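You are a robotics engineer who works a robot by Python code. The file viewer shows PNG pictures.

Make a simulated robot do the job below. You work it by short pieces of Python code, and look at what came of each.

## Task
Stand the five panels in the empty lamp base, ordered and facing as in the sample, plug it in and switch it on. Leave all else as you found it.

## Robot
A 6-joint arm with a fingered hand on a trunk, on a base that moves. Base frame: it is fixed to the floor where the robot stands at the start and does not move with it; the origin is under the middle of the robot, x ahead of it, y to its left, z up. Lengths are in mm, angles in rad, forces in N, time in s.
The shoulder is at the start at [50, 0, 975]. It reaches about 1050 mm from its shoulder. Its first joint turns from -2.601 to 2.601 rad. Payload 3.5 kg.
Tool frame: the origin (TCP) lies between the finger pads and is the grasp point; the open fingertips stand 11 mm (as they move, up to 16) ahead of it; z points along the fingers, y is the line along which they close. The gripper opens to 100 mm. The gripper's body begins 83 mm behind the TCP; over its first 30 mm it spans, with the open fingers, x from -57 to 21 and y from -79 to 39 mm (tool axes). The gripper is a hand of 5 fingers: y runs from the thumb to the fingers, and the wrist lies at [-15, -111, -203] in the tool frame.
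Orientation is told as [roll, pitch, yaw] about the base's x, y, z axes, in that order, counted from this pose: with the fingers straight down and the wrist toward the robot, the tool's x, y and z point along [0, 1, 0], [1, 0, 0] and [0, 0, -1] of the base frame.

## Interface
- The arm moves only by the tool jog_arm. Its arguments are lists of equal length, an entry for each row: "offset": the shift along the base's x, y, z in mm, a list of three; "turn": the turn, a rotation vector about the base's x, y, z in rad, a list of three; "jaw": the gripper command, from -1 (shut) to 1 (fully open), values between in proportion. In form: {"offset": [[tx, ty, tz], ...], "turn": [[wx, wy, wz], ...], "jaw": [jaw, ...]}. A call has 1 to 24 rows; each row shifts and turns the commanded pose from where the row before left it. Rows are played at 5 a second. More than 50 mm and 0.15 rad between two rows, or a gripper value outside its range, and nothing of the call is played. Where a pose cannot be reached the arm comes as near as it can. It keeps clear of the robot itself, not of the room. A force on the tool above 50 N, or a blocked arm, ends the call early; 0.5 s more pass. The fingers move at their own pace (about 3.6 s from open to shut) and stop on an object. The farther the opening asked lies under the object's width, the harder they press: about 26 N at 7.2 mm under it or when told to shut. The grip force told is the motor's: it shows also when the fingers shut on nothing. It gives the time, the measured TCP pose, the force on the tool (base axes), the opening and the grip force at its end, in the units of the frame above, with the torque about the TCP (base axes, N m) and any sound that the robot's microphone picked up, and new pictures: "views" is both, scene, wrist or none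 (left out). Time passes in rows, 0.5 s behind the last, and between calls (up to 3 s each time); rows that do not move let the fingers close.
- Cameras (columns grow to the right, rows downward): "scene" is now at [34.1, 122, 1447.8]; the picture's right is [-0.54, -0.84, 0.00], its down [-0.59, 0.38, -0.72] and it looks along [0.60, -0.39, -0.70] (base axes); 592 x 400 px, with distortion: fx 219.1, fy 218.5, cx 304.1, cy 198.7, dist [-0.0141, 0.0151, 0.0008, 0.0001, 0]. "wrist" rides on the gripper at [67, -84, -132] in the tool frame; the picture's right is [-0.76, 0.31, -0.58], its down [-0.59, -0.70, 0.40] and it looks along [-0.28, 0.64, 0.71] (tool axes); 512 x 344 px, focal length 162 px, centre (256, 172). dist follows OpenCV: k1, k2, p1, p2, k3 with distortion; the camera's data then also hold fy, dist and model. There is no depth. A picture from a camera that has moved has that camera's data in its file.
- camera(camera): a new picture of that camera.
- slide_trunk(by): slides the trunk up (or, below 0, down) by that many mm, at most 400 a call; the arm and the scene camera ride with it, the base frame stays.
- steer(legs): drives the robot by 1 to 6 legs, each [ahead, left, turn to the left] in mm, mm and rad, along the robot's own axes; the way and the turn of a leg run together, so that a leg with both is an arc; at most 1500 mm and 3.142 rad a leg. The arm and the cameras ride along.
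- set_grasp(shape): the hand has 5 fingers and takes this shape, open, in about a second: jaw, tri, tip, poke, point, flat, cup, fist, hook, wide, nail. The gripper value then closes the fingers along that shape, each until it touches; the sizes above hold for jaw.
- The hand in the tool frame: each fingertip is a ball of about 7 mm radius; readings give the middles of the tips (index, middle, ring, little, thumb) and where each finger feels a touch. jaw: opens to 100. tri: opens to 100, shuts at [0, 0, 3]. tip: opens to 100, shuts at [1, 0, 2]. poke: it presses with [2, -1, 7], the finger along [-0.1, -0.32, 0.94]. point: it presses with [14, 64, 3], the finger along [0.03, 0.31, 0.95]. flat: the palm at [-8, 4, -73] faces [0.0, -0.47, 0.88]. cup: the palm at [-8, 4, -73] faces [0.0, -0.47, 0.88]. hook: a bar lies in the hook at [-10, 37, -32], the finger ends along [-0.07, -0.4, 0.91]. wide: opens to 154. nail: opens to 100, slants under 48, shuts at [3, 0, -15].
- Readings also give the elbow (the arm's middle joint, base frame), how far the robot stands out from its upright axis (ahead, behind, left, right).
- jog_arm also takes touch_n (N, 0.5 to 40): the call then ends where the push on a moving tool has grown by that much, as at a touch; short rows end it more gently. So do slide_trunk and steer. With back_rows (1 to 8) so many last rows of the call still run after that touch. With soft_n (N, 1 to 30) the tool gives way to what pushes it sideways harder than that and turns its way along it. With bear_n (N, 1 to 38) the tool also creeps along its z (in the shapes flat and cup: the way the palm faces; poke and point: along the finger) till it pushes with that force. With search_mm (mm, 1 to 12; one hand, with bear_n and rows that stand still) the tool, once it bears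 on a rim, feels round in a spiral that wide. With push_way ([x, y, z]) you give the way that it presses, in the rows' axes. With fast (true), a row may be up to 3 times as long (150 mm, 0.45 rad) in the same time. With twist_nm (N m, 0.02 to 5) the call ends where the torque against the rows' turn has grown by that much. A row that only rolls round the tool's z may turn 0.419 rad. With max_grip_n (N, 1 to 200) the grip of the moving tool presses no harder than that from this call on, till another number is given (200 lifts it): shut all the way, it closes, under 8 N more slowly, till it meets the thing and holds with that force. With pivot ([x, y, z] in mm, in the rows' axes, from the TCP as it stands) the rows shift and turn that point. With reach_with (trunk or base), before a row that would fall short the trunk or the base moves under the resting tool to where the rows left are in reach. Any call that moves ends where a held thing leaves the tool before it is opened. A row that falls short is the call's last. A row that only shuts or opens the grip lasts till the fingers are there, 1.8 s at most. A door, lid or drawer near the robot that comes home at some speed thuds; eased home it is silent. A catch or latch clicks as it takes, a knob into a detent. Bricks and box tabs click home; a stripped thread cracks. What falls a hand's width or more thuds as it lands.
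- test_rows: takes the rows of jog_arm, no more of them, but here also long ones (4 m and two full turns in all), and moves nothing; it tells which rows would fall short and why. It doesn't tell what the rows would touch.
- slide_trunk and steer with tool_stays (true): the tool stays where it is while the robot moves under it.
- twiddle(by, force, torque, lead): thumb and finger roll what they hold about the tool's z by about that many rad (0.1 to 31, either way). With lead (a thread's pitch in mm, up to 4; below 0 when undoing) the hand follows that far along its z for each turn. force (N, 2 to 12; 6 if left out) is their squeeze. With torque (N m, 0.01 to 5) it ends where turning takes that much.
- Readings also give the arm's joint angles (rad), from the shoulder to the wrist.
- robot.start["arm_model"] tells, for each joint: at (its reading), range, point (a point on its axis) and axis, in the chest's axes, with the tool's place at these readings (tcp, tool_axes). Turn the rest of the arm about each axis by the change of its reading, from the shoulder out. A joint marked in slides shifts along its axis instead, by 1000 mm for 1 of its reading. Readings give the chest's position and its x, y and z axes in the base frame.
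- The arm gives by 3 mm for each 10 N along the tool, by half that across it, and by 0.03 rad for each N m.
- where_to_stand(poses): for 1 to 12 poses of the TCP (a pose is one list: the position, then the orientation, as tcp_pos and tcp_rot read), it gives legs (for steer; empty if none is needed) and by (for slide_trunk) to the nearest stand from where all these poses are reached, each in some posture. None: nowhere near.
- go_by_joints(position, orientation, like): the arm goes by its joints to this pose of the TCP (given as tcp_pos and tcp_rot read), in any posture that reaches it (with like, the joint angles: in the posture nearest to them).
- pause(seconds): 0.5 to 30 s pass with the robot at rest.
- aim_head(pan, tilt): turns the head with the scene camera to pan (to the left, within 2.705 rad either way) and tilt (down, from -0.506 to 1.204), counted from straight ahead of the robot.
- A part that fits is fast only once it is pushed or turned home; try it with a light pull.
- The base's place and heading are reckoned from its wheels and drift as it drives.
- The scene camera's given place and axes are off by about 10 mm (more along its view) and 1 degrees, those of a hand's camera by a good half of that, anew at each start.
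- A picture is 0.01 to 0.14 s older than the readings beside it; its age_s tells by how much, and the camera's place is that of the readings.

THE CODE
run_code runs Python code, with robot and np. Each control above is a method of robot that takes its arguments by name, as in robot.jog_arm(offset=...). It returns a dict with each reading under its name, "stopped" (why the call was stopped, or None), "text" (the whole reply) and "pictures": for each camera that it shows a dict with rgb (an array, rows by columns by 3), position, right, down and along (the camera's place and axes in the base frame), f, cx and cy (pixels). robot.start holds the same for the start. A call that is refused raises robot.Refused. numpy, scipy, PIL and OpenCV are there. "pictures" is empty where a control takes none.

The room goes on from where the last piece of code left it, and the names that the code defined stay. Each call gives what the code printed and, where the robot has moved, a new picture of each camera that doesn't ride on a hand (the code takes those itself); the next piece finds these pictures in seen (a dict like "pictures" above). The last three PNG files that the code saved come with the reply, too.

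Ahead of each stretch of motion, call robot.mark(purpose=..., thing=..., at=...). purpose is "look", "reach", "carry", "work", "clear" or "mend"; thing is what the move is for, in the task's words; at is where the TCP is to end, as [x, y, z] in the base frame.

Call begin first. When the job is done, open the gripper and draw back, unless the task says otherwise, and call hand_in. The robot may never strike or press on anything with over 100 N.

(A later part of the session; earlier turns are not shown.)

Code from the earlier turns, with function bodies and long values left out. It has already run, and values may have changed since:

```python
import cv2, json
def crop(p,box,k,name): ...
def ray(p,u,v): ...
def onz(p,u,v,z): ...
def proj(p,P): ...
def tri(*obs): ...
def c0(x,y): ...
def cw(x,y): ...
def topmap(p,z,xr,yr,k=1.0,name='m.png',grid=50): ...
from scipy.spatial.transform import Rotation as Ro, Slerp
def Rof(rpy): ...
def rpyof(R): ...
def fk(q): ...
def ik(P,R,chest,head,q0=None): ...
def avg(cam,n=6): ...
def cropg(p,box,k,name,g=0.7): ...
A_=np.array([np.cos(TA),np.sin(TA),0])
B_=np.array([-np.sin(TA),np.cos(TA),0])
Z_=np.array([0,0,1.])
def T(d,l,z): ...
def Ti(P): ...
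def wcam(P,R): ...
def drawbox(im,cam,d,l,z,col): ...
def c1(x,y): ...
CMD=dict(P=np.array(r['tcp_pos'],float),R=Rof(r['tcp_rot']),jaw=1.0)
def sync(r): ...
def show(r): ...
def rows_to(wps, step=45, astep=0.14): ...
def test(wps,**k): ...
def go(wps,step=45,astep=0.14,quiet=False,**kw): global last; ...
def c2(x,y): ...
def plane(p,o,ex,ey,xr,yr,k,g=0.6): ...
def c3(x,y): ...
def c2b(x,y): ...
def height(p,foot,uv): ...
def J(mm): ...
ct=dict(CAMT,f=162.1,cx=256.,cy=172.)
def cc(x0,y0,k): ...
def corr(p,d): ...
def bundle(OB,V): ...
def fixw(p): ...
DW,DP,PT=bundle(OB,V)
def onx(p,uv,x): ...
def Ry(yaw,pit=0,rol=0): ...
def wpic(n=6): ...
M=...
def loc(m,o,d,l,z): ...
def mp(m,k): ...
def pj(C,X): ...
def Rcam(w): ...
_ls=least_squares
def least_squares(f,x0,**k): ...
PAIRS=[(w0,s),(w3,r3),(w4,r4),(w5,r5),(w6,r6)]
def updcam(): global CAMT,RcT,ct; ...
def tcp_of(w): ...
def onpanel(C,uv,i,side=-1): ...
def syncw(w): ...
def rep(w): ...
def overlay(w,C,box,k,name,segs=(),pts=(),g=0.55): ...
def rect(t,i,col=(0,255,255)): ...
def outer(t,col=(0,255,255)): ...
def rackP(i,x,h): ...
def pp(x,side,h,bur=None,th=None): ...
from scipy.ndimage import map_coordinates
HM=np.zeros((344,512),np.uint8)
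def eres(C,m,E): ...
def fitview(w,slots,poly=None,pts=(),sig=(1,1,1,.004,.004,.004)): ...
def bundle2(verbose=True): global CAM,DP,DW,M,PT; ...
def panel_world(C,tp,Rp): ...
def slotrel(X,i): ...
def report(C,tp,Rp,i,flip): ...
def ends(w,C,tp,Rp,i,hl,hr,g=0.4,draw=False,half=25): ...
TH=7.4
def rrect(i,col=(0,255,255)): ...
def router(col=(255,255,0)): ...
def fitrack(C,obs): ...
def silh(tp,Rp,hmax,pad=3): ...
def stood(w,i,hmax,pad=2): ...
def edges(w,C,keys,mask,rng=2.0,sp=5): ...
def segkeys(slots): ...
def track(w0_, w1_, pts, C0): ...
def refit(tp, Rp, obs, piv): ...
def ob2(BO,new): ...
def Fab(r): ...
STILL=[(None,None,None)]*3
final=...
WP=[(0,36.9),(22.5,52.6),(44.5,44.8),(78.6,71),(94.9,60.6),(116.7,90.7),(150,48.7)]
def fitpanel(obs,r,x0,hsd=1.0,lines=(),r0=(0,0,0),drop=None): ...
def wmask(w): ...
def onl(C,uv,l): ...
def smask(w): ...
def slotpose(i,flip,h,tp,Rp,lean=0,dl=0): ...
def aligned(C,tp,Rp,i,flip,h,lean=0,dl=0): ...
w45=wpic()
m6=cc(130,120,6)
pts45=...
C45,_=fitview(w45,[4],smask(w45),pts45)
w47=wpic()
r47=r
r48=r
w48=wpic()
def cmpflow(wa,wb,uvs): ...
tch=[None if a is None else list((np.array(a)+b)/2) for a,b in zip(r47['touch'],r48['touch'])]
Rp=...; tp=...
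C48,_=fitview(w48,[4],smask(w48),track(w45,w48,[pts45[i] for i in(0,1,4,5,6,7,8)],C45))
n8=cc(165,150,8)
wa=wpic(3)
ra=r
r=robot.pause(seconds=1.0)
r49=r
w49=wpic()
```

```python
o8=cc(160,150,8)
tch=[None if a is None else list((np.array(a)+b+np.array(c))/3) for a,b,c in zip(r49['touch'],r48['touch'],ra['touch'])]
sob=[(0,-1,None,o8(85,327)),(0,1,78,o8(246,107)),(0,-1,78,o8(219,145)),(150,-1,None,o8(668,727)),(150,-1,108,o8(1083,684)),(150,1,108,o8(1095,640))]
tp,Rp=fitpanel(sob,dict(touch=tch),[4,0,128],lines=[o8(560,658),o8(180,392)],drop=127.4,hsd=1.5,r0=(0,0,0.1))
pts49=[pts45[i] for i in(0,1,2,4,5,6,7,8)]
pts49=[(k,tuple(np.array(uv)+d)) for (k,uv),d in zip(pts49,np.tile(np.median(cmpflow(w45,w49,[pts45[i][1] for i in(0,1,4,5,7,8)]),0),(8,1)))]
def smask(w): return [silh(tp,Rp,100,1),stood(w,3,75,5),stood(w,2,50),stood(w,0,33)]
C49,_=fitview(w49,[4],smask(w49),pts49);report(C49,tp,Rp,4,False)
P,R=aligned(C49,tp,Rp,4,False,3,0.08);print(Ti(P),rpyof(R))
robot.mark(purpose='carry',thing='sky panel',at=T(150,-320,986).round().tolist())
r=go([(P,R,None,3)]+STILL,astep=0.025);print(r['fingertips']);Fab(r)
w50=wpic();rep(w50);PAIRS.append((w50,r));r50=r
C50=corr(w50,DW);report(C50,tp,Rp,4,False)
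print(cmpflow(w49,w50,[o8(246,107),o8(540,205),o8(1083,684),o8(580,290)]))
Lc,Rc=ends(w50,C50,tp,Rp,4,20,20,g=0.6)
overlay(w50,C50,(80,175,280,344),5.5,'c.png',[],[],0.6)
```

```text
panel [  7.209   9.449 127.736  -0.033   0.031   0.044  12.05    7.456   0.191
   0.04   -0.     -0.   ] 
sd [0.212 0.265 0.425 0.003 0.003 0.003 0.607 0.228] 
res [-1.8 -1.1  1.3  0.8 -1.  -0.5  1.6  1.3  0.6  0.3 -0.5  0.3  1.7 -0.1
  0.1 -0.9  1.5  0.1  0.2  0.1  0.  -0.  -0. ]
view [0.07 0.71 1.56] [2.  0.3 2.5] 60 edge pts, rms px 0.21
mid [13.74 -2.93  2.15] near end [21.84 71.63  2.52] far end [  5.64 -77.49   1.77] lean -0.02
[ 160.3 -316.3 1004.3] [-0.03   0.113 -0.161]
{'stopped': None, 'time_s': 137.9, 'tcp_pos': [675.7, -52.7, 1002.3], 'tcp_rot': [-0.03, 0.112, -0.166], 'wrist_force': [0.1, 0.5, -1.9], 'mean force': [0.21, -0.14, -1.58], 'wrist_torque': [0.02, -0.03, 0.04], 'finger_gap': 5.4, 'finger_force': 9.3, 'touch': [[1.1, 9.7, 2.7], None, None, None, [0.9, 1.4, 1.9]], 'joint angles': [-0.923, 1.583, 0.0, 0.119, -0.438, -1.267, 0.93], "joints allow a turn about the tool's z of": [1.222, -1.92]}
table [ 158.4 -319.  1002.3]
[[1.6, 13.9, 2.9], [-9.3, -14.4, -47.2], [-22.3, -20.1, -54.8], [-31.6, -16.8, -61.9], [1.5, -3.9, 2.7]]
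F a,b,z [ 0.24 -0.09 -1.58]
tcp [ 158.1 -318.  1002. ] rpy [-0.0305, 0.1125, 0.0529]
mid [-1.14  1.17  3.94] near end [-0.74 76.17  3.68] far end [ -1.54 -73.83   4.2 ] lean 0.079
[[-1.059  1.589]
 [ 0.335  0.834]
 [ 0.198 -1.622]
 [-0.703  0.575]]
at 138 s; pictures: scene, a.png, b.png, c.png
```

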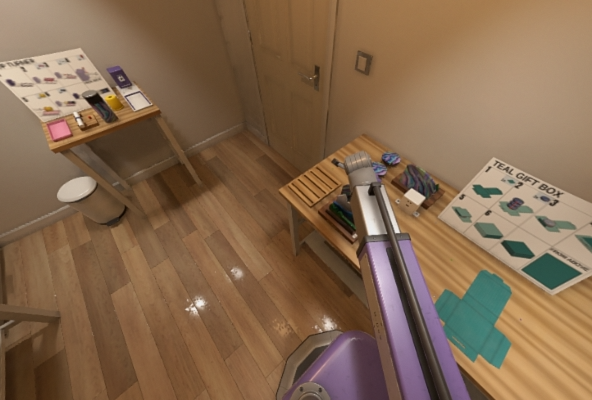

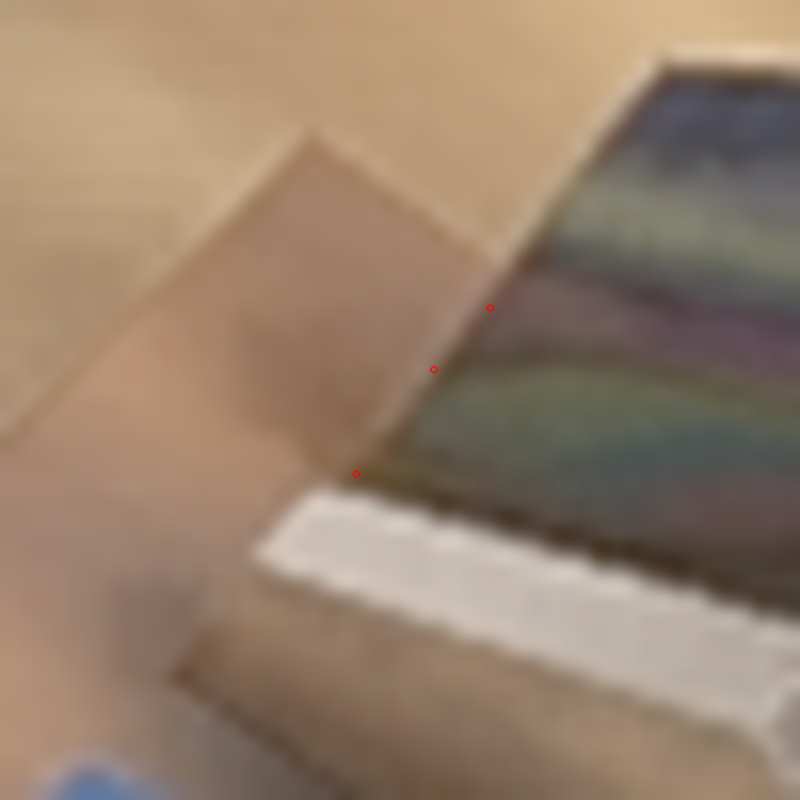

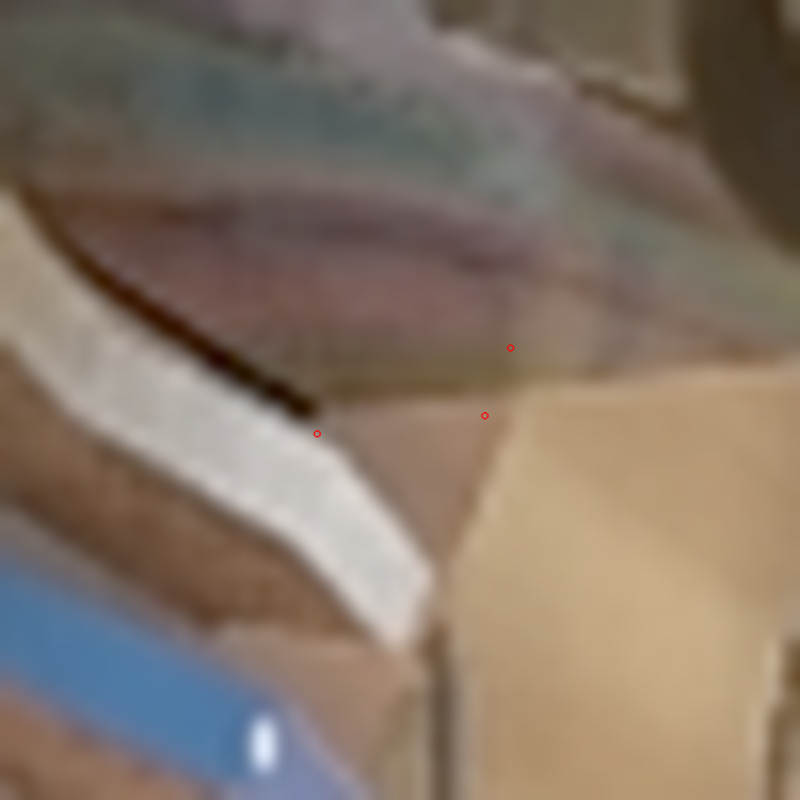

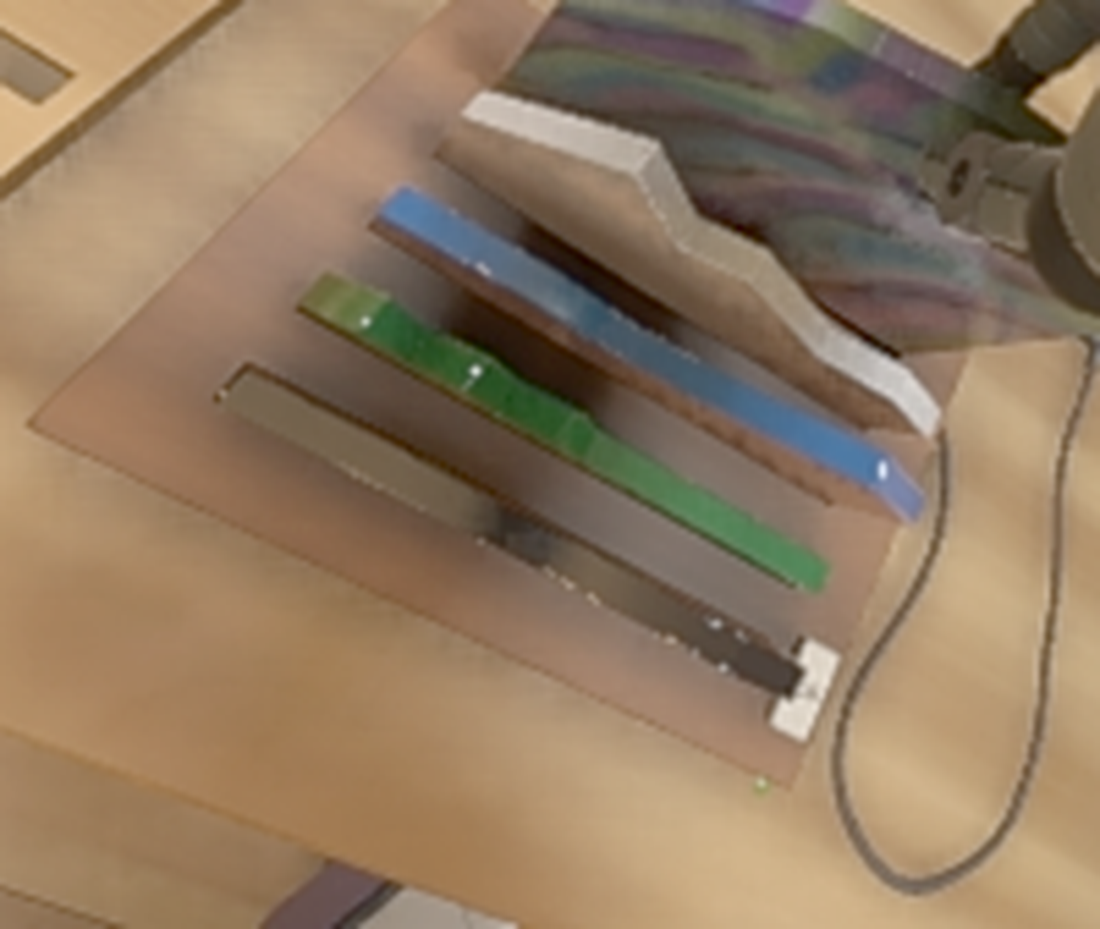

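```python
tpR,RpR,wR=tp,Rp,w49
def skytrack(w,tp0,Rp0):
    cT=corr(ct,DW)
    X=np.array([pp(x,-1,h) for x in np.arange(3,148,1.5) for h in np.arange(-8,122,1.5) if h<np.interp(x,[0,20,53,79,112,150],[74,98,115,122,120,102])])
    def hp(w):
        a=np.log(w['rgb'].astype(np.float32)+10);return cv2.GaussianBlur(a,(0,0),0.7)-cv2.GaussianBlur(a,(0,0),2.5)
    I0,I1=hp(wR),hp(w)
    u0=pj(cT,tpR+X@RpR.T);u1=pj(cT,tp0+X@Rp0.T);ok=np.ones(len(X),bool)
    for ww,u in((wR,u0),(w,u1)):
        m=cv2.dilate(HM,np.ones((3,3)));C=corr(ww,DW)
        pl=[pj(C,final(3,True,x,-1,h)+(0.08*h+4)*A_) for x,h in WP]+[pj(C,final(3,True,x,1,0)) for x in(150,0)]
        cv2.fillPoly(m,[np.array(pl).round().astype(np.int32)],1);ok&=m[u[:,1].astype(int),u[:,0].astype(int)]==0
    X=X[ok];samp=lambda I,u:np.concatenate([map_coordinates(I[...,c],[u[:,1],u[:,0]],order=1) for c in range(3)])
    ref=samp(I0,u0[ok]);piv=np.array([1,5,3.]);pl=RpR.T@(piv-tpR)
    def pose(v):
        R=Ro.from_rotvec(v[:3]).as_matrix()@Rp0;return piv+v[3:]-R@pl,R
    def f(v):
        t,R=pose(v);return np.r_[(samp(I1,pj(cT,t+X@R.T))-ref)/0.15,v[3:]/0.25]
    o=_ls(f,np.zeros(6),x_scale=[.01]*3+[1]*3,loss='soft_l1',f_scale=0.4);print('track',o.x,'res',o.fun[:-3].std()*0.15,'ref',ref.std())
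    return pose(o.x)
g50=cc(80,175,5.5)
pts50=[(('B',1,1,1),Lc(312,128)),(('B',-1,1,1),g50(24,426)),(('B',-1,-1,1),g50(791,790)),(('S',0,1,1),g50(247,359)),(('S',0,-1,1),g50(210,400)),(('S',3,-1,1),Lc(165,680)),(('S',2,-1,1),g50(365,227)),(('S',1,-1,1),g50(293,309)),(('S',2,-1,-1),g50(832,506))]
C50,E50=fitview(w50,[],smask(w50),pts50)
tp,Rp=skytrack(w50,tpR,Ro.from_rotvec([0,0,-0.03]).as_matrix()@RpR);report(C50,tp,Rp,4,False)
Lc,Rc=ends(w50,C50,tp,Rp,4,20,20,g=0.6,draw=True)
```

```text
view [0.62 0.65 1.33] [0.2 1.  0.7] 56 edge pts, rms px 0.2
track [-0.004  0.01  -0.002 -0.034  0.013 -0.03 ] res 0.04994424593580834 ref 0.09337398
mid [-0.1   1.19  3.2 ] near end [-1.93 76.16  3.93] far end [  1.73 -73.78   2.46] lean 0.075
at 138 s; pictures: a.png, b.png
```

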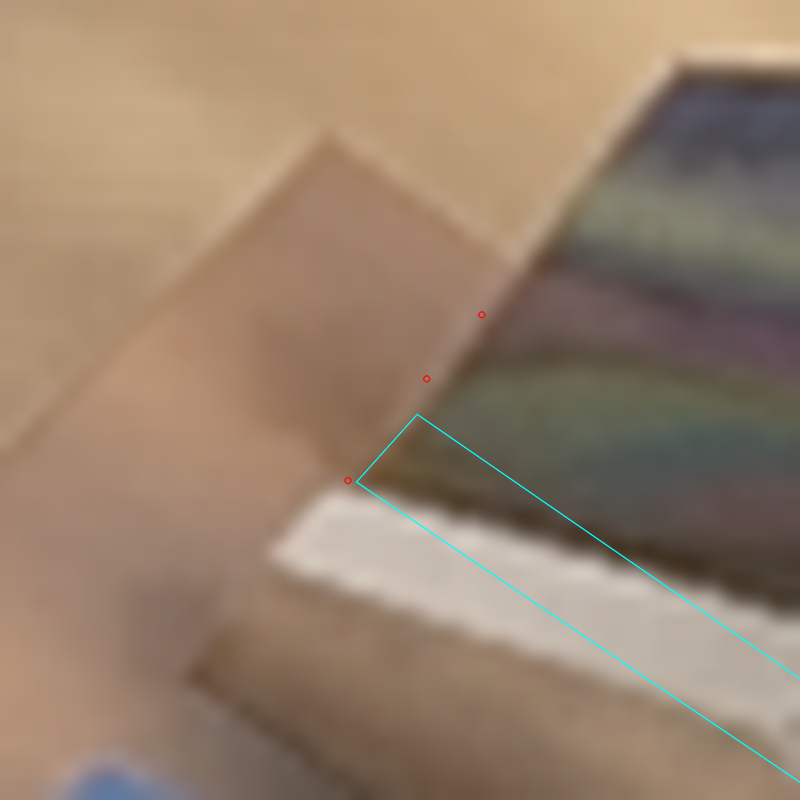

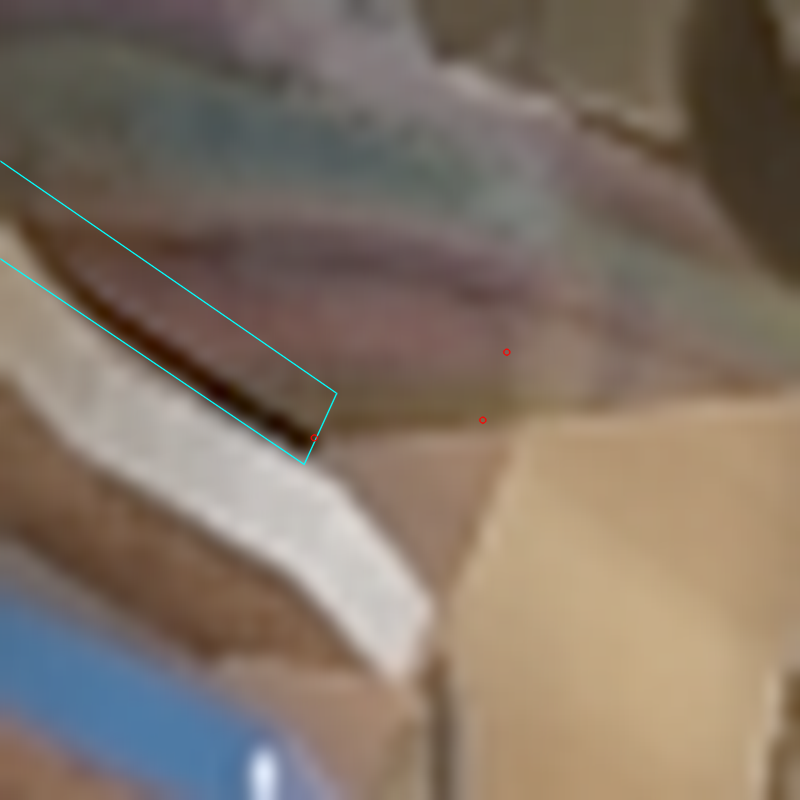

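```python
def edgept(w,q,n,rng=2.5):
    im=w['rgb'].astype(float);t=np.array([-n[1],n[0]])
    o=np.arange(-rng-1,rng+1.01,0.125);g=q+o[:,None,None]*n+np.linspace(-2,2,5)[None,:,None]*t
    pr=map_coordinates(im[...,0]+0.3*im[...,1],[g[...,1],g[...,0]],order=1).mean(1)
    d=pr[8:]-pr[:-8];oo=o[4:-4];j=int(np.argmax(d))
    if d[j]<10 or j<4 or j>len(d)-5: return None
    wv=np.clip(d-0.5*d[j],0,None)*(abs(oo-oo[j])<1.3);return q+n*(wv@oo)/wv.sum()
def skyedges(w,tp0,Rp0):
    cT=corr(ct,DW);c=pj(cT,tp0+Rp0@pp(75,-1,50));out=[]
    for X,D in SKY:
        a=pj(cT,tp0+Rp0@X);b=pj(cT,tp0+Rp0@(X+D));t=(b-a)/np.linalg.norm(b-a);n=np.array([-t[1],t[0]])
        if (c-a)@n>0: n=-n
        q=edgept(w,a,n);out.append(None if q is None else (X,n,q))
    return out
cT=corr(ct,DW)
def onsky(uv,side):
    o,d=ray(cT,*uv);o=RpR.T@(o-tpR);d=RpR.T@d;return o+d*(side*TH/2-o[1])/d[1]
top=[onsky(o8(*u),1) for u in[(270,110),(310,114),(350,118),(410,131),(450,146),(500,162),(580,196),(620,226),(680,256),(730,282)]]
SKY=[(pp(0,-1,h),np.array([0,0,1.])) for h in range(-2,75,8)]+[(pp(150,-1,h),np.array([0,0,1.])) for h in list(range(-4,60,8))+[84,92,100]]+[(top[i],top[min(i+1,9)]-top[max(i-1,0)]) for i in range(10)]
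E0=skyedges(wR,tpR,RpR);OFF=[None if e is None else (e[2]-pj(cT,tpR+RpR@e[0]))@e[1] for e in E0];print([None if x is None else round(float(x),2) for x in OFF])
def skyfit(w,tp0,Rp0,extra=()):
    piv=np.array([1,5,3.]);pl=RpR.T@(piv-tpR);t,R=tp0,Rp0
    for it in range(3):
        E=skyedges(w,t,R)
        def pose(v):
            Rn=Ro.from_rotvec(v[:3]).as_matrix()@RpR;return piv+v[3:]-Rn@pl,Rn
        def f(v):
            t,R=pose(v);return np.r_[[((e[2]-pj(cT,t+R@e[0]))@e[1]-(of if i>=len(SKY)-10 else 0))/0.25 for i,(e,of) in enumerate(zip(E,OFF)) if e is not None and of is not None],np.ravel([(pj(cT,t+R@pp(*k))-uv)/0.25 for k,uv in extra]),v[3:]/0.3]
        o=least_squares(f,np.zeros(6),loss='soft_l1');t,R=pose(o.x)
    print('sky',o.x,o.fun.round(1));return t,R
tp,Rp=skyfit(w50,tp,Rp,[((150,-1,None),Rc(326,438)),((0,1,78.2),Lc(679,58))]);report(C50,tp,Rp,4,False);
```

```text
[-0.3, -0.28, -0.23, -0.21, -0.19, -0.11, -0.03, -0.01, 0.06, 0.14, 0.18, 0.38, 0.44, 0.2, 0.27, 0.4, 0.21, 0.3, 0.38, 0.35, 0.32, -0.22, 0.04, -0.11, 0.1, 0.16, -0.15, 0.46, 1.23, 0.79, 0.51]
sky [-0.004 -0.003 -0.029  0.196  0.105 -0.06 ] [ 1.1 -0.5 -0.7 -0.6 -0.5 -0.3 -0.  -0.1  0.3  0.4 -0.3 -0.2  0.4  0.7
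 -0.   0.5  0.3 -0.2 -9.9  0.6  0.5 -0.2 -0.3 -0.4  0.1  0.5  0.5 -0.
  0.4 -0.1  0.2  0.7  1.4  1.6  0.5  0.7  0.4 -0.2]
mid [ 0.1  -0.23  3.17] near end [-1.65 74.75  2.9 ] far end [  1.85 -75.21   3.44] lean 0.074
at 138 s; pictures: none, as the robot has not moved
```

```python
def aligned2(C,tp,Rp,i,h,lean,tilt,dl=0):
    Pw,Rw,Pt,Rt=panel_world(C,tp,Rp)
    R=Ry(M['by'],lean,tilt)@Rp.T;P=loc(M,'b',(i-2)*M['sp'],dl,M['bz']+h)-R@tp
    return CMD['P']+(P-Pt),R@Rt.T@CMD['R']
P,R=aligned2(C50,tp,Rp,4,2.0,0.074,0.010,-0.2)
r=go([(P,R,None,3)]+STILL,astep=0.012);print(r['fingertips']);Fab(r)
w51=wpic();rep(w51);r51=r
pts51=track(w50,w51,pts50,C50);C51,_=fitview(w51,[],smask(w51),pts51)
tp,Rp=skyfit(w51,tp,Rp);report(C51,tp,Rp,4,False)
Lc,Rc=ends(w51,C51,tp,Rp,4,20,20,g=0.6,draw=True)
```

```text
{'stopped': None, 'time_s': 139.2, 'tcp_pos': [677.1, -54.5, 1000.7], 'tcp_rot': [-0.015, 0.108, -0.181], 'wrist_force': [-0.5, -0.2, -1.1], 'mean force': [0.09, 0.03, -1.79], 'wrist_torque': [0.0, 0.0, 0.0], 'finger_gap': 5.4, 'finger_force': 9.1, 'touch': [[0.1, 8.4, 2.9], None, None, None, [1.7, -0.1, 2.2]], 'joint angles': [-0.92, 1.58, 0.0, 0.117, -0.438, -1.257, 0.953], "joints allow a turn about the tool's z of": [1.222, -1.92]}
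table [ 160.2 -320.4 1000.7]
[[1.6, 13.9, 2.9], [-9.3, -14.4, -47.2], [-22.3, -20.1, -54.8], [-31.6, -16.8, -61.9], [1.5, -3.9, 2.7]]
F a,b,z [ 0.08  0.05 -1.79]
tcp [ 157.8 -321.5 1000.8] rpy [-0.015, 0.1086, 0.0364]
view [-0.33 -0.36  0.7 ] [ 4.  -0.4  2.2] 60 edge pts, rms px 0.42
sky [-0.005 -0.016 -0.032 -0.103  0.138 -0.065] [ 4.1  2.5 -0.8 -1.  -0.9 -0.7 -0.3 -0.2  0.1  0.5  0.2 -0.3 -0.2  0.3
  0.   0.2  0.3 -0.5 -9.9  0.6  0.5 -0.5 -0.5  0.9  0.2 -0.1  0.3  0.
 -0.1  0.1  0.1 -0.3  0.5 -0.2]
mid [ 1.07 -0.99  2.2 ] near end [ 0.28 74.01  2.42] far end [  1.86 -75.98   1.97] lean 0.068
at 139 s; pictures: scene, a.png, b.png
```

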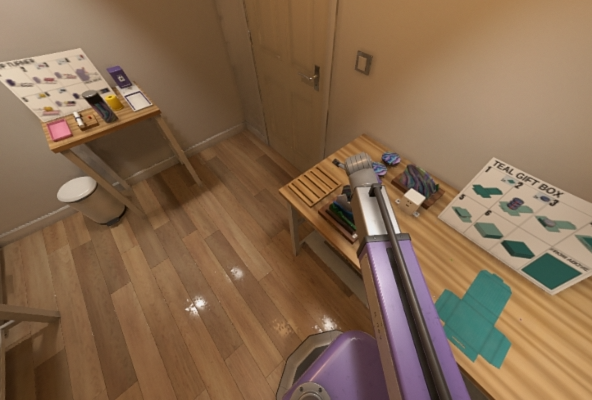

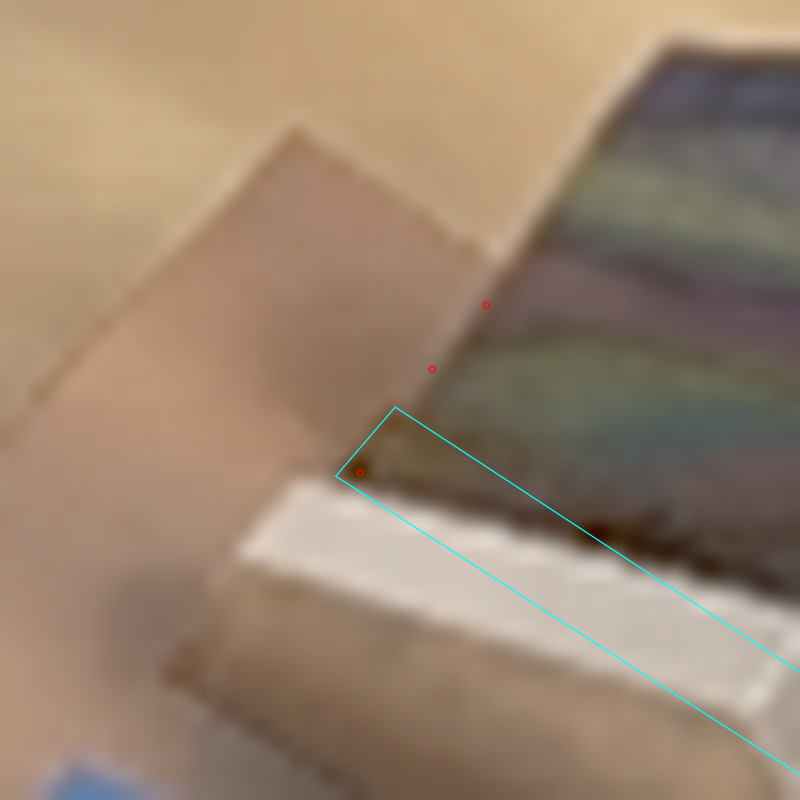

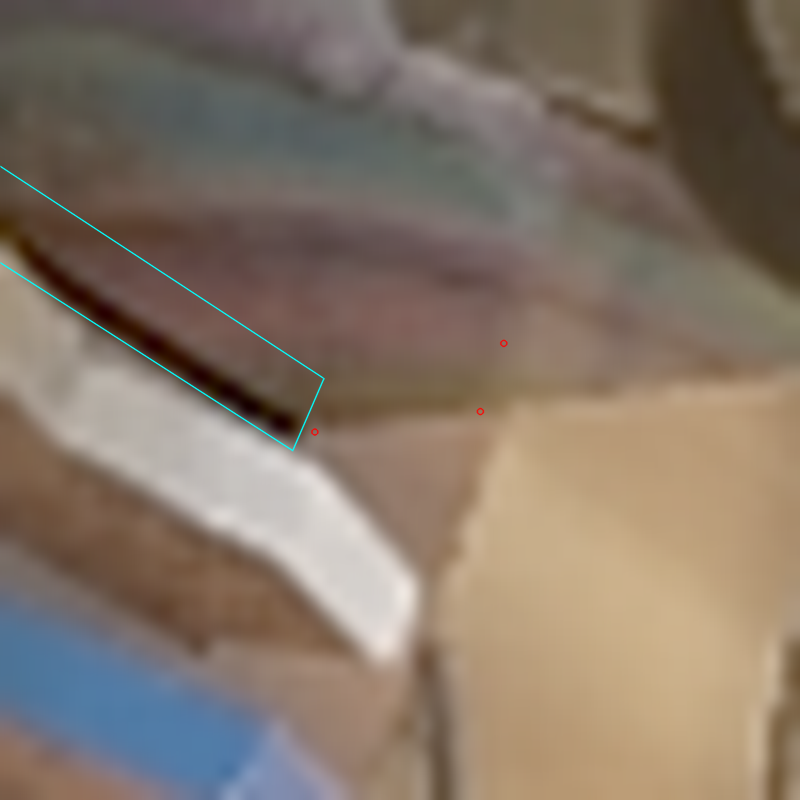

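```python
print([(pj(C51,mp(M,k))-uv).round(1).tolist() for k,uv in pts51])
print([(pj(C50,mp(M,k))-uv).round(1).tolist() for k,uv in pts50])
C51,E51=fitview(w51,[],smask(w51),pts51);print((eres(C51,M,E51)*[e[3] for e in E51]).round(1))
overlay(w51,C51,(80,165,280,334),5.5,'c.png',outer('B'),[mp(M,k) for k,_ in pts51],0.6)
```

```text
[[0.2, 0.2], [-1.3, 0.4], [-0.1, 1.3], [-0.2, 0.5], [-2.8, 1.9], [-0.5, -1.0], [0.2, -0.6], [-0.2, -0.7], [1.0, 0.3]]
[[-0.0, 0.2], [-0.7, 0.2], [-0.3, 0.3], [-0.4, 0.8], [0.3, 0.0], [0.3, -0.5], [0.4, -0.0], [0.2, -0.1], [-0.1, -0.1]]
view [-0.34 -0.36  0.7 ] [ 4.  -0.4  2.2] 61 edge pts, rms px 0.41
[ 0.1  0.1 -0.  -0.1 -0.1 -0.1 -0.8 -1.1 -1.  -0.6 -0.2 -0.3 -0.4 -0.3
 -0.3 -0.5 -0.3 -0.4 -0.3 -0.3 -0.2 -0.3 -0.3 -0.3 -0.3 -0.2 -0.4 -0.2
 -0.4 -0.4 -0.5 -0.3 -0.6 -0.5 -0.5 -0.4 -0.4 -0.4 -0.3 -0.3 -0.3 -0.5
 -0.5 -0.3 -0.1 -0.1 -0.2 -0.3 -0.3 -0.7 -0.5 -0.5 -0.4 -0.3 -0.4 -0.4
 -0.4 -0.5 -0.6 -0.3 -0.1]
at 139 s; pictures: c.png
```

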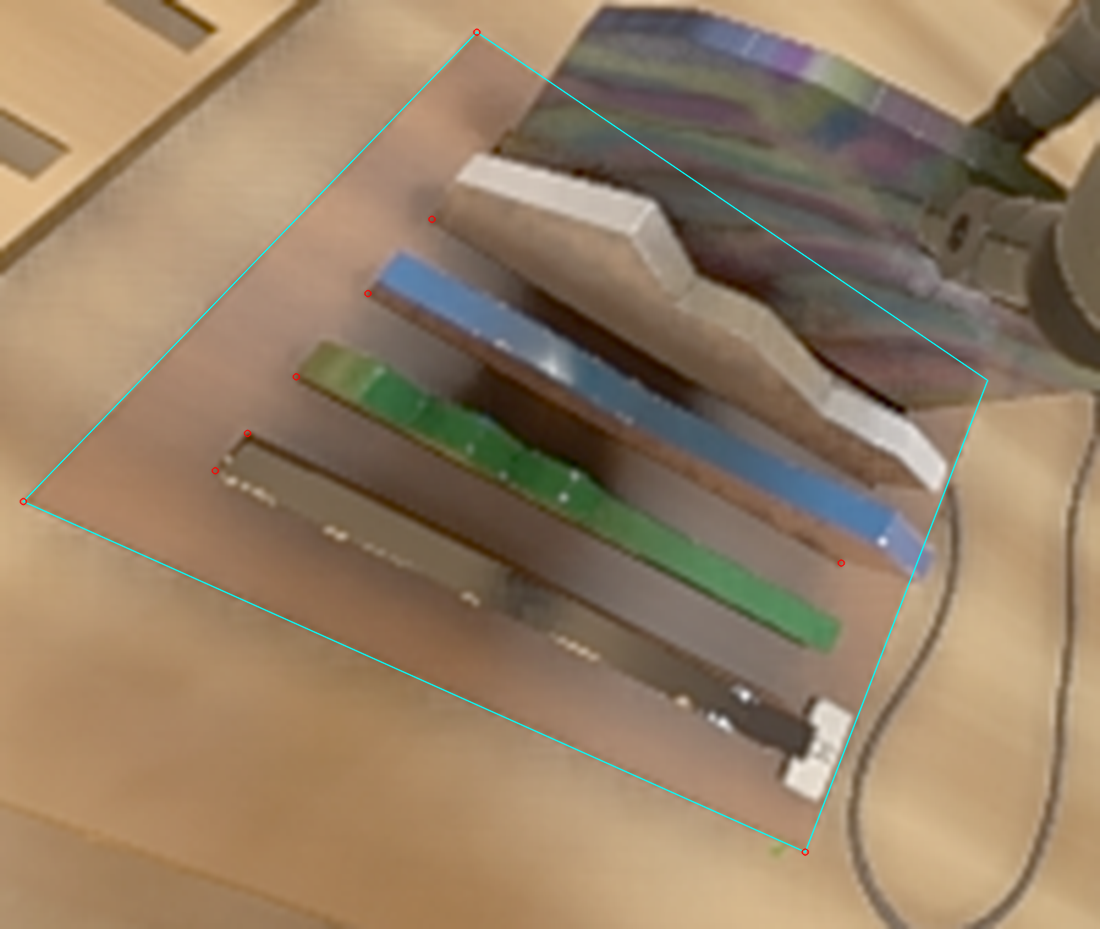

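```python
def smask(w): return [silh(tp,Rp,100,1),stood(w,3,40,2),stood(w,2,50),stood(w,0,33)]
C51,E51=fitview(w51,[],smask(w51),[(('B',1,1,1),Lc(295,123)),(('S',3,-1,1),Lc(160,676)),(('S',3,-1,-1),Rc(204,657))]);report(C51,tp,Rp,4,False)
C51b,_=fitview(w51,[],smask(w51));report(C51b,tp,Rp,4,False);
```

```text
view [-0.25 -0.19  1.44] [ 4.  -0.6  2.7] 63 edge pts, rms px 0.25
mid [ 1.38 -1.27  1.58] near end [ 0.61 73.73  1.84] far end [  2.14 -76.27   1.32] lean 0.068
view [-0.5  -0.07  1.72] [ 3.6 -0.8  2.8] 62 edge pts, rms px 0.21
mid [ 1.26 -1.25  1.17] near end [ 0.51 73.74  1.43] far end [  2.   -76.25   0.91] lean 0.068
at 139 s; pictures: none, as the robot has not moved
```

```python
Pw,Rw,Pt,Rt=panel_world(C51,tp,Rp)
D=Ro.from_euler('z',-0.0102).as_matrix()
P=CMD['P']+(Pw+D@(Pt-Pw)-Pt)-1.1*A_+0.6*B_-0.6*Z_
r=go([(P,D@CMD['R'],None,3)]+STILL[:2]);Fab(r)
w52=wpic();rep(w52)
C52,_=fitview(w52,[],smask(w52));tp,Rp=skyfit(w52,tp,Rp);report(C52,tp,Rp,4,False)
Lc,Rc=ends(w52,C52,tp,Rp,4,20,20,g=0.6,draw=True)
```

```text
{'stopped': None, 'time_s': 139.9, 'tcp_pos': [675.4, -55.0, 999.6], 'tcp_rot': [-0.015, 0.108, -0.194], 'wrist_force': [0.2, 0.6, -2.2], 'mean force': [0.14, 0.03, -1.49], 'wrist_torque': [-0.03, 0.0, 0.02], 'finger_gap': 5.4, 'finger_force': 9.0, 'touch': [[1.4, 9.5, 2.9], None, None, None, [1.1, 1.3, 2.0]], 'joint angles': [-0.923, 1.578, 0.0, 0.117, -0.443, -1.264, 0.969], "joints allow a turn about the tool's z of": [1.222, -1.92]}
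table [ 158.6 -321.3  999.6]
F a,b,z [ 0.13  0.06 -1.49]
tcp [ 158.7 -320.3  999.7] rpy [-0.0146, 0.1081, 0.0232]
view [-0.25  0.59  1.16] [ 0.4 -0.5  0.9] 63 edge pts, rms px 0.22
sky [-0.006 -0.012 -0.029  0.126  0.103 -0.089] [ 0.4 -0.3 -0.6 -0.4 -0.2  0.1  0.4  0.1  0.3  0.6  8.5 -0.7 -0.2  0.
 -0.5  0.1 -0.1 -0.6  0.4  0.2  0.5 -1.2 -0.  -0.2  0.   0.3  0.2  0.6
 -0.3  0.2  0.4  0.3 -0.3]
mid [ 0.89 -0.36  0.43] near end [ 1.42 74.64  0.83] far end [  0.35 -75.35   0.03] lean 0.069
at 140 s; pictures: scene, a.png, b.png
```

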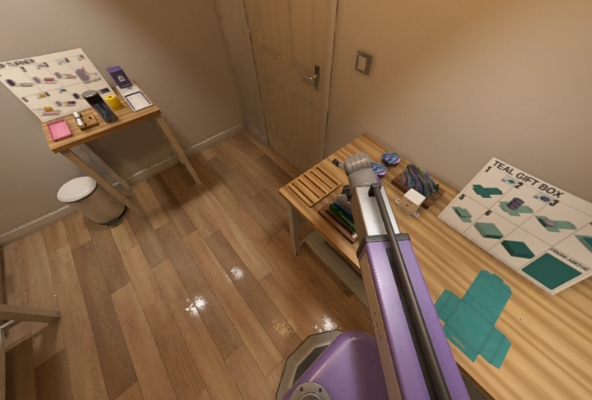

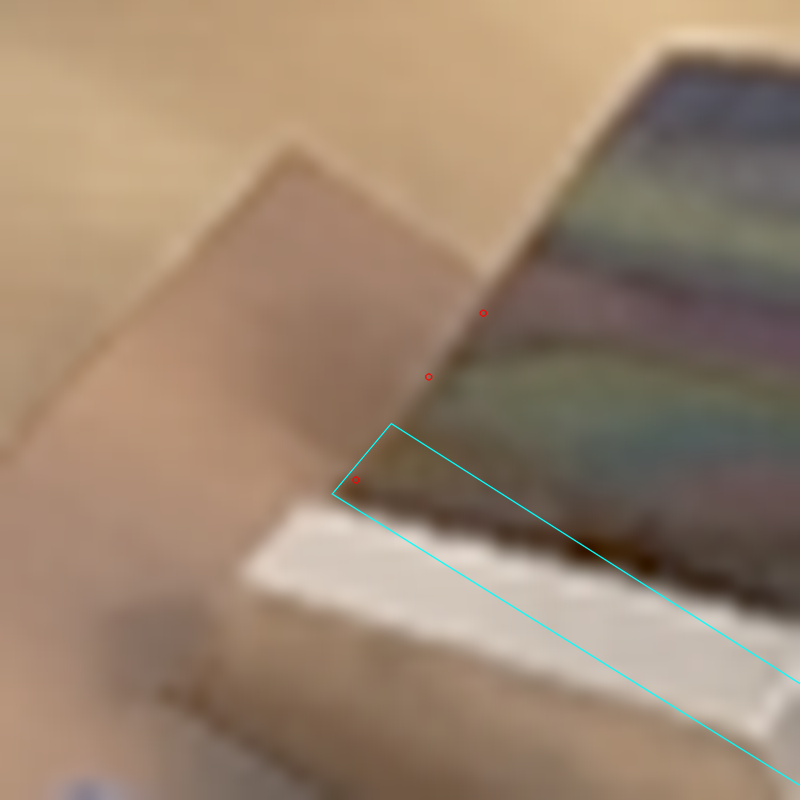

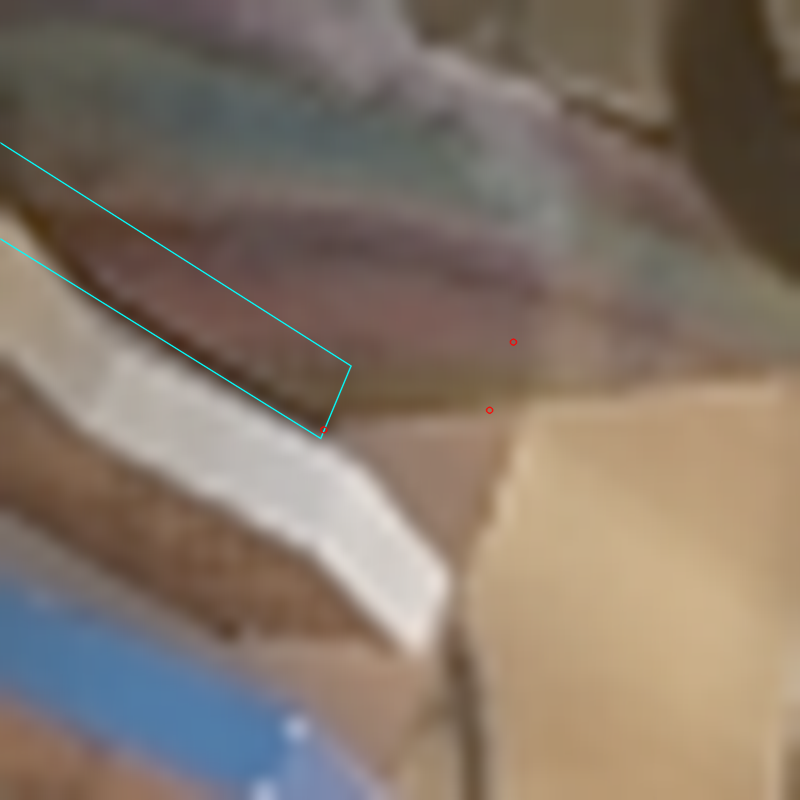

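```python
P=CMD['P']-0.5*A_;R=Ro.from_euler('z',0.004).as_matrix()@CMD['R']
r=go([(P-0.3*Z_,R,None,3),(P-4*Z_-0.3*A_,None,None,1.3)]+STILL);Fab(r)
w53=wpic();rep(w53)
C53,_=fitview(w53,[],smask(w53));tp,Rp=skyfit(w53,tp,Rp);report(C53,tp,Rp,4,False)
Lc,Rc=ends(w53,C53,tp,Rp,4,20,20,g=0.6,draw=True)
```

```text
{'stopped': None, 'time_s': 141.4, 'tcp_pos': [673.7, -53.3, 994.9], 'tcp_rot': [-0.015, 0.108, -0.194], 'wrist_force': [0.4, -0.2, -1.3], 'mean force': [0.44, -0.03, -1.85], 'wrist_torque': [-0.02, 0.02, -0.01], 'finger_gap': 5.4, 'finger_force': 9.5, 'touch': [[2.1, 9.1, 3.5], None, None, None, [1.0, 1.0, 2.0]], 'joint angles': [-0.925, 1.571, 0.0, 0.117, -0.445, -1.258, 0.974], "joints allow a turn about the tool's z of": [1.222, -1.92]}
table [ 156.6 -320.   994.9]
F a,b,z [ 0.44  0.07 -1.85]
tcp [ 156.4 -319.7  995.4] rpy [-0.0144, 0.1095, 0.0236]
view [-0.1   0.49  1.78] [0.5 0.7 1.4] 63 edge pts, rms px 0.21
sky [-0.011 -0.011 -0.031  0.025  0.176 -0.079] [ 2.  -0.1 -0.4 -0.4 -0.6 -0.4 -0.  -0.1  0.2  0.7  0.4  0.6 -0.4 -0.8
  0.1  0.5 -0.3  0.1 -9.1  0.5  0.4  0.6 -1.   0.1 -0.2  0.1  0.4  0.3
  0.4 -0.3 -0.1  0.1  0.6 -0.3]
mid [-0.16 -0.21 -4.19] near end [ 0.2  74.79 -3.74] far end [ -0.53 -75.2   -4.63] lean 0.065
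at 141 s; pictures: scene, a.png, b.png
```

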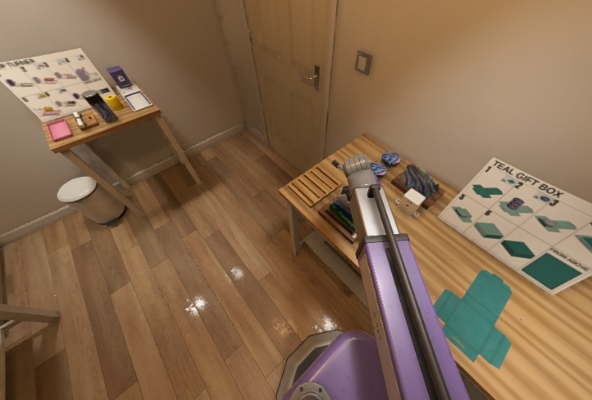

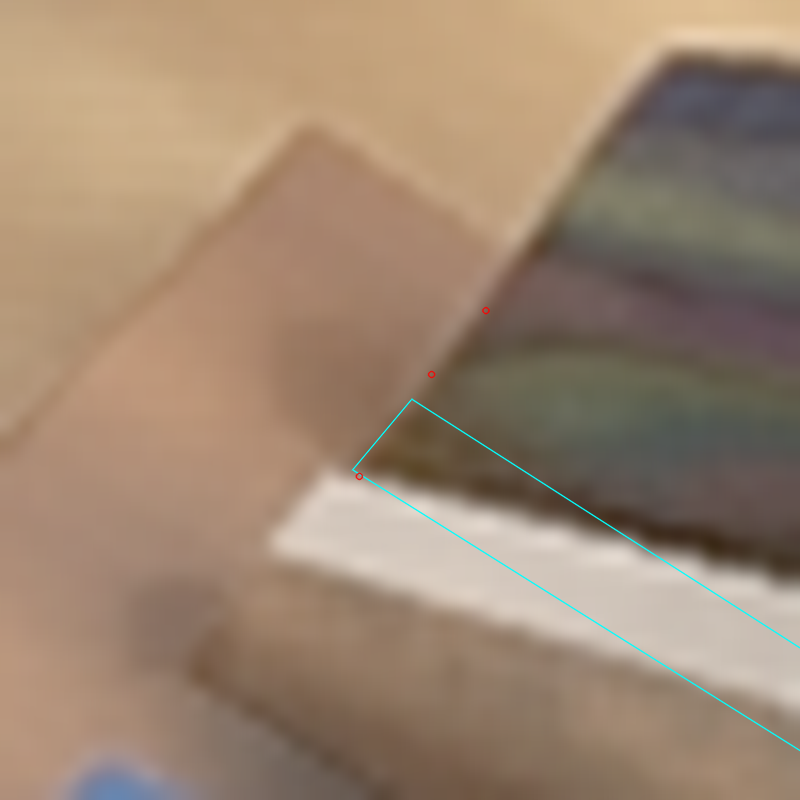

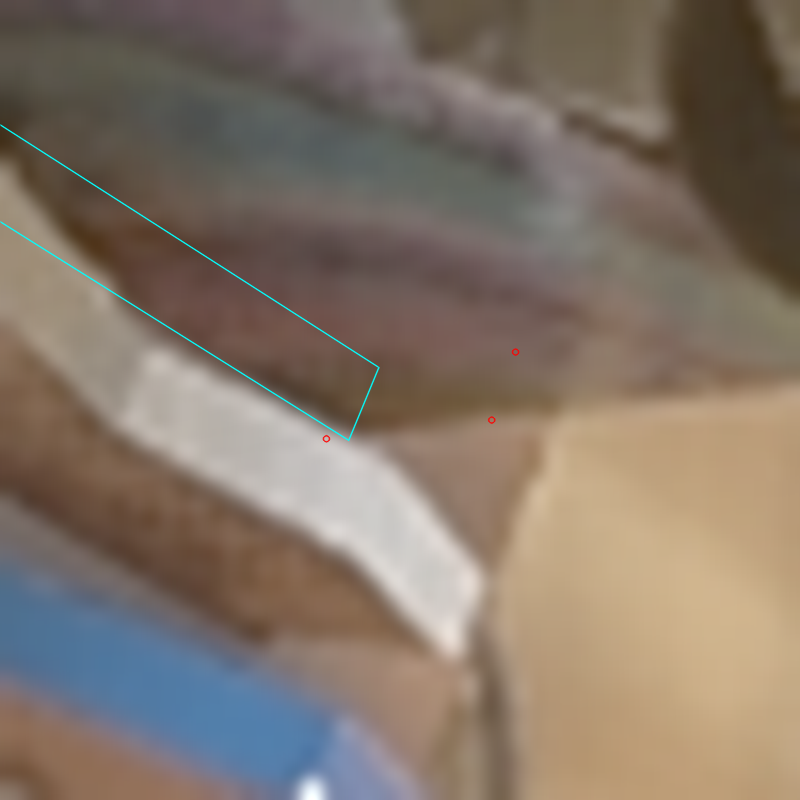

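```python
P,R=aligned2(C53,tp,Rp,4,-13.0,0.005,0.003,-0.3);print(Ti(P)-Ti(CMD['P']))
r=go([(P,R,None,2.5)]+STILL,astep=0.015);Fab(r)
w54=wpic();rep(w54)
C54,_=fitview(w54,[],smask(w54));tp,Rp=skyfit(w54,tp,Rp);report(C54,tp,Rp,4,False)
overlay(w54,C54,(90,140,320,334),5,'c.png',[],[],0.6)
```

```text
[-7.5  0.2 -8.8]
{'stopped': None, 'time_s': 143.1, 'tcp_pos': [666.1, -51.3, 987.1], 'tcp_rot': [-0.017, 0.053, -0.189], 'wrist_force': [0.2, 0.7, -1.7], 'mean force': [0.07, -0.05, -1.74], 'wrist_torque': [-0.03, 0.01, 0.0], 'finger_gap': 5.4, 'finger_force': 8.6, 'touch': [[0.8, 9.6, 2.3], None, None, None, [0.9, 1.3, 2.2]], 'joint angles': [-0.951, 1.546, 0.0, 0.105, -0.504, -1.218, 1.019], "joints allow a turn about the tool's z of": [1.396, -2.967]}
table [ 148.8 -319.7  987.1]
F a,b,z [ 0.08 -0.03 -1.74]
tcp [ 149.1 -319.4  987.5] rpy [-0.0167, 0.0535, 0.0292]
view [-0.14  0.79  1.65] [ 0.   0.1 -0.9] 57 edge pts, rms px 0.18
sky [-0.025 -0.009 -0.024  0.038  0.078 -0.116] [-0.1 -0.3 -0.2 -0.   0.3  0.4  0.4 -8.1 -2.7  0.6  1.1  0.7  0.5  1.3
 -9.5  1.1 -0.8 -0.6  0.1  0.  -0.   0.7  0.1  0.4  0.   0.3  0.1  0.3
 -0.4]
mid [  0.9   -0.05 -12.06] near end [  1.19  74.95 -11.69] far end [  0.62 -75.05 -12.43] lean -0.004
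at 143 s; pictures: scene, c.png
```

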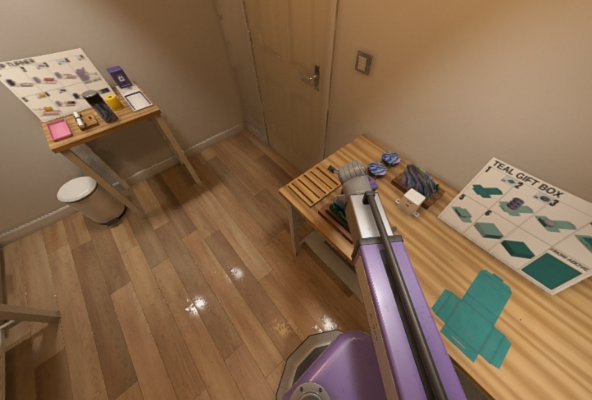

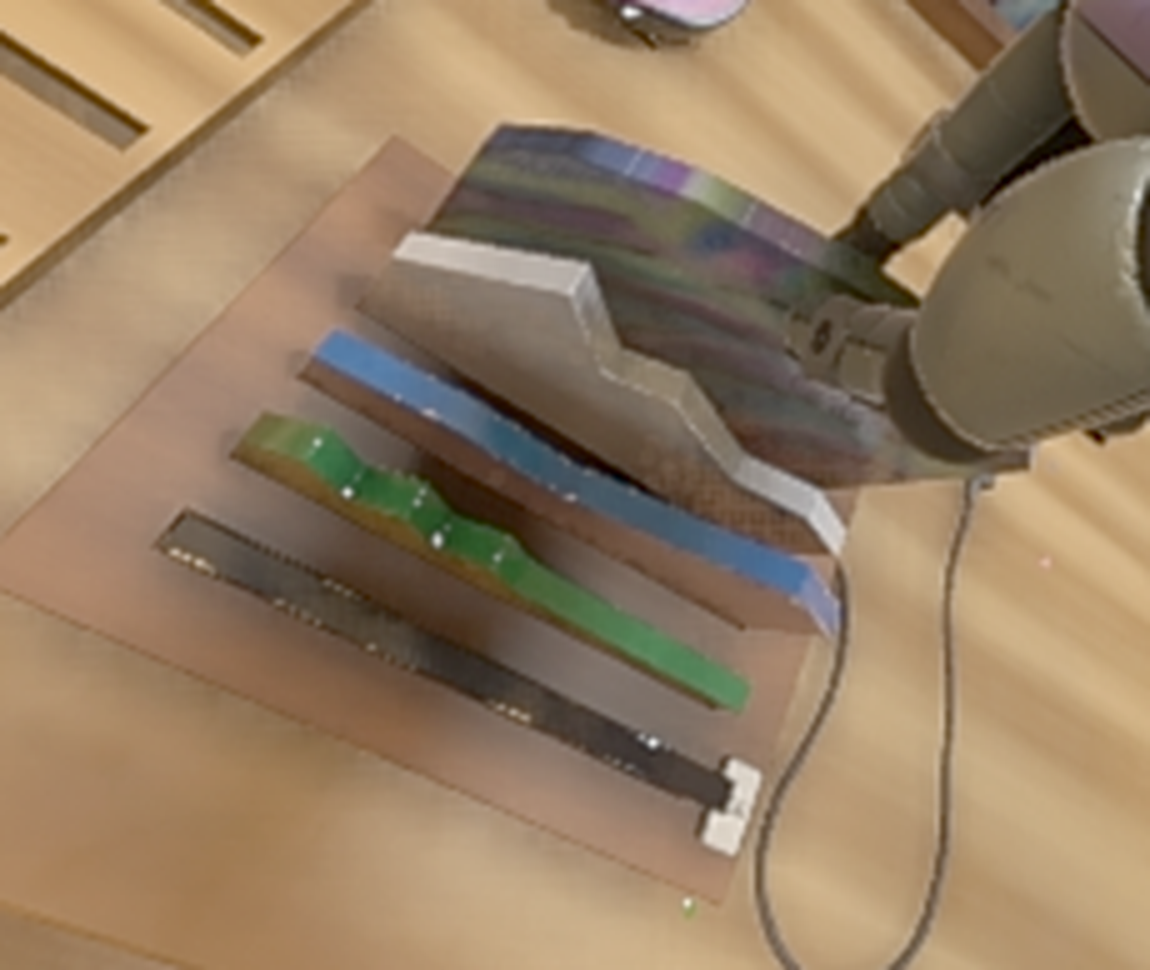

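```python
r=go([(CMD['P']-2.0*Z_,None,None,1)]+STILL);Fab(r)
w55=wpic();C55,_=fitview(w55,[],smask(w55));report(C55,tp,Rp,4,False)
WP=[(0,37),(23,52.6),(46,44.8),(80,70.5),(96,60.6),(117.5,90.7),(150,48.7)]
overlay(w55,C55,(90,140,320,334),5,'c.png',[],[final(3,True,x,s_,h) for x,h in WP for s_ in(-1,1)],0.6)
if r['mean force'][2]>-0.5:
    robot.mark(purpose='clear',thing='sky panel',at=(CMD['P']+45*Z_).round().tolist())
    P0=CMD['P'].copy()
    r=go([(None,None,J(28)),(P0+24*Z_+3*A_,None,None,12),(P0+48*Z_+8*A_-20*B_,Ry(0.15,0.02),None,25)])
    w56=wpic();PAIRS.append((w56,r));crop(w56,(0,0,512,344),2,'w.png')
```

```text
{'stopped': None, 'time_s': 144.2, 'tcp_pos': [667.1, -52.8, 986.2], 'tcp_rot': [-0.017, 0.053, -0.189], 'wrist_force': [0.4, -0.5, -0.3], 'mean force': [0.3, -0.24, -0.27], 'wrist_torque': [-0.02, -0.01, -0.01], 'finger_gap': 5.5, 'finger_force': 9.3, 'touch': [[0.8, 8.8, 3.0], None, None, None, [0.2, 0.9, 1.9]], 'joint angles': [-0.949, 1.545, 0.0, 0.105, -0.504, -1.215, 1.019], "joints allow a turn about the tool's z of": [1.396, -2.967]}
table [ 150.1 -320.9  986.2]
F a,b,z [ 0.34 -0.17 -0.27]
view [-0.43  1.46  1.51] [-0.8 -1.   0.2] 61 edge pts, rms px 0.18
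mid [  1.52  -0.64 -13.53] near end [  1.83  74.36 -13.16] far end [  1.21 -75.64 -13.9 ] lean -0.003
{'stopped': None, 'time_s': 146.9, 'tcp_pos': [670.4, -72.2, 1033.8], 'tcp_rot': [-0.002, 0.018, -0.069], 'wrist_force': [0.5, -0.4, 0.7], 'wrist_torque': [0.01, -0.01, 0.0], 'finger_gap': 26.5, 'finger_force': 0.0, 'joint angles': [-0.909, 1.621, 0.0, 0.08, -0.456, -1.178, 0.846], "joints allow a turn about the tool's z of": [1.396, -1.92]}
table [ 157.5 -339.2 1033.8]
at 147 s; pictures: scene, c.png, w.png
```

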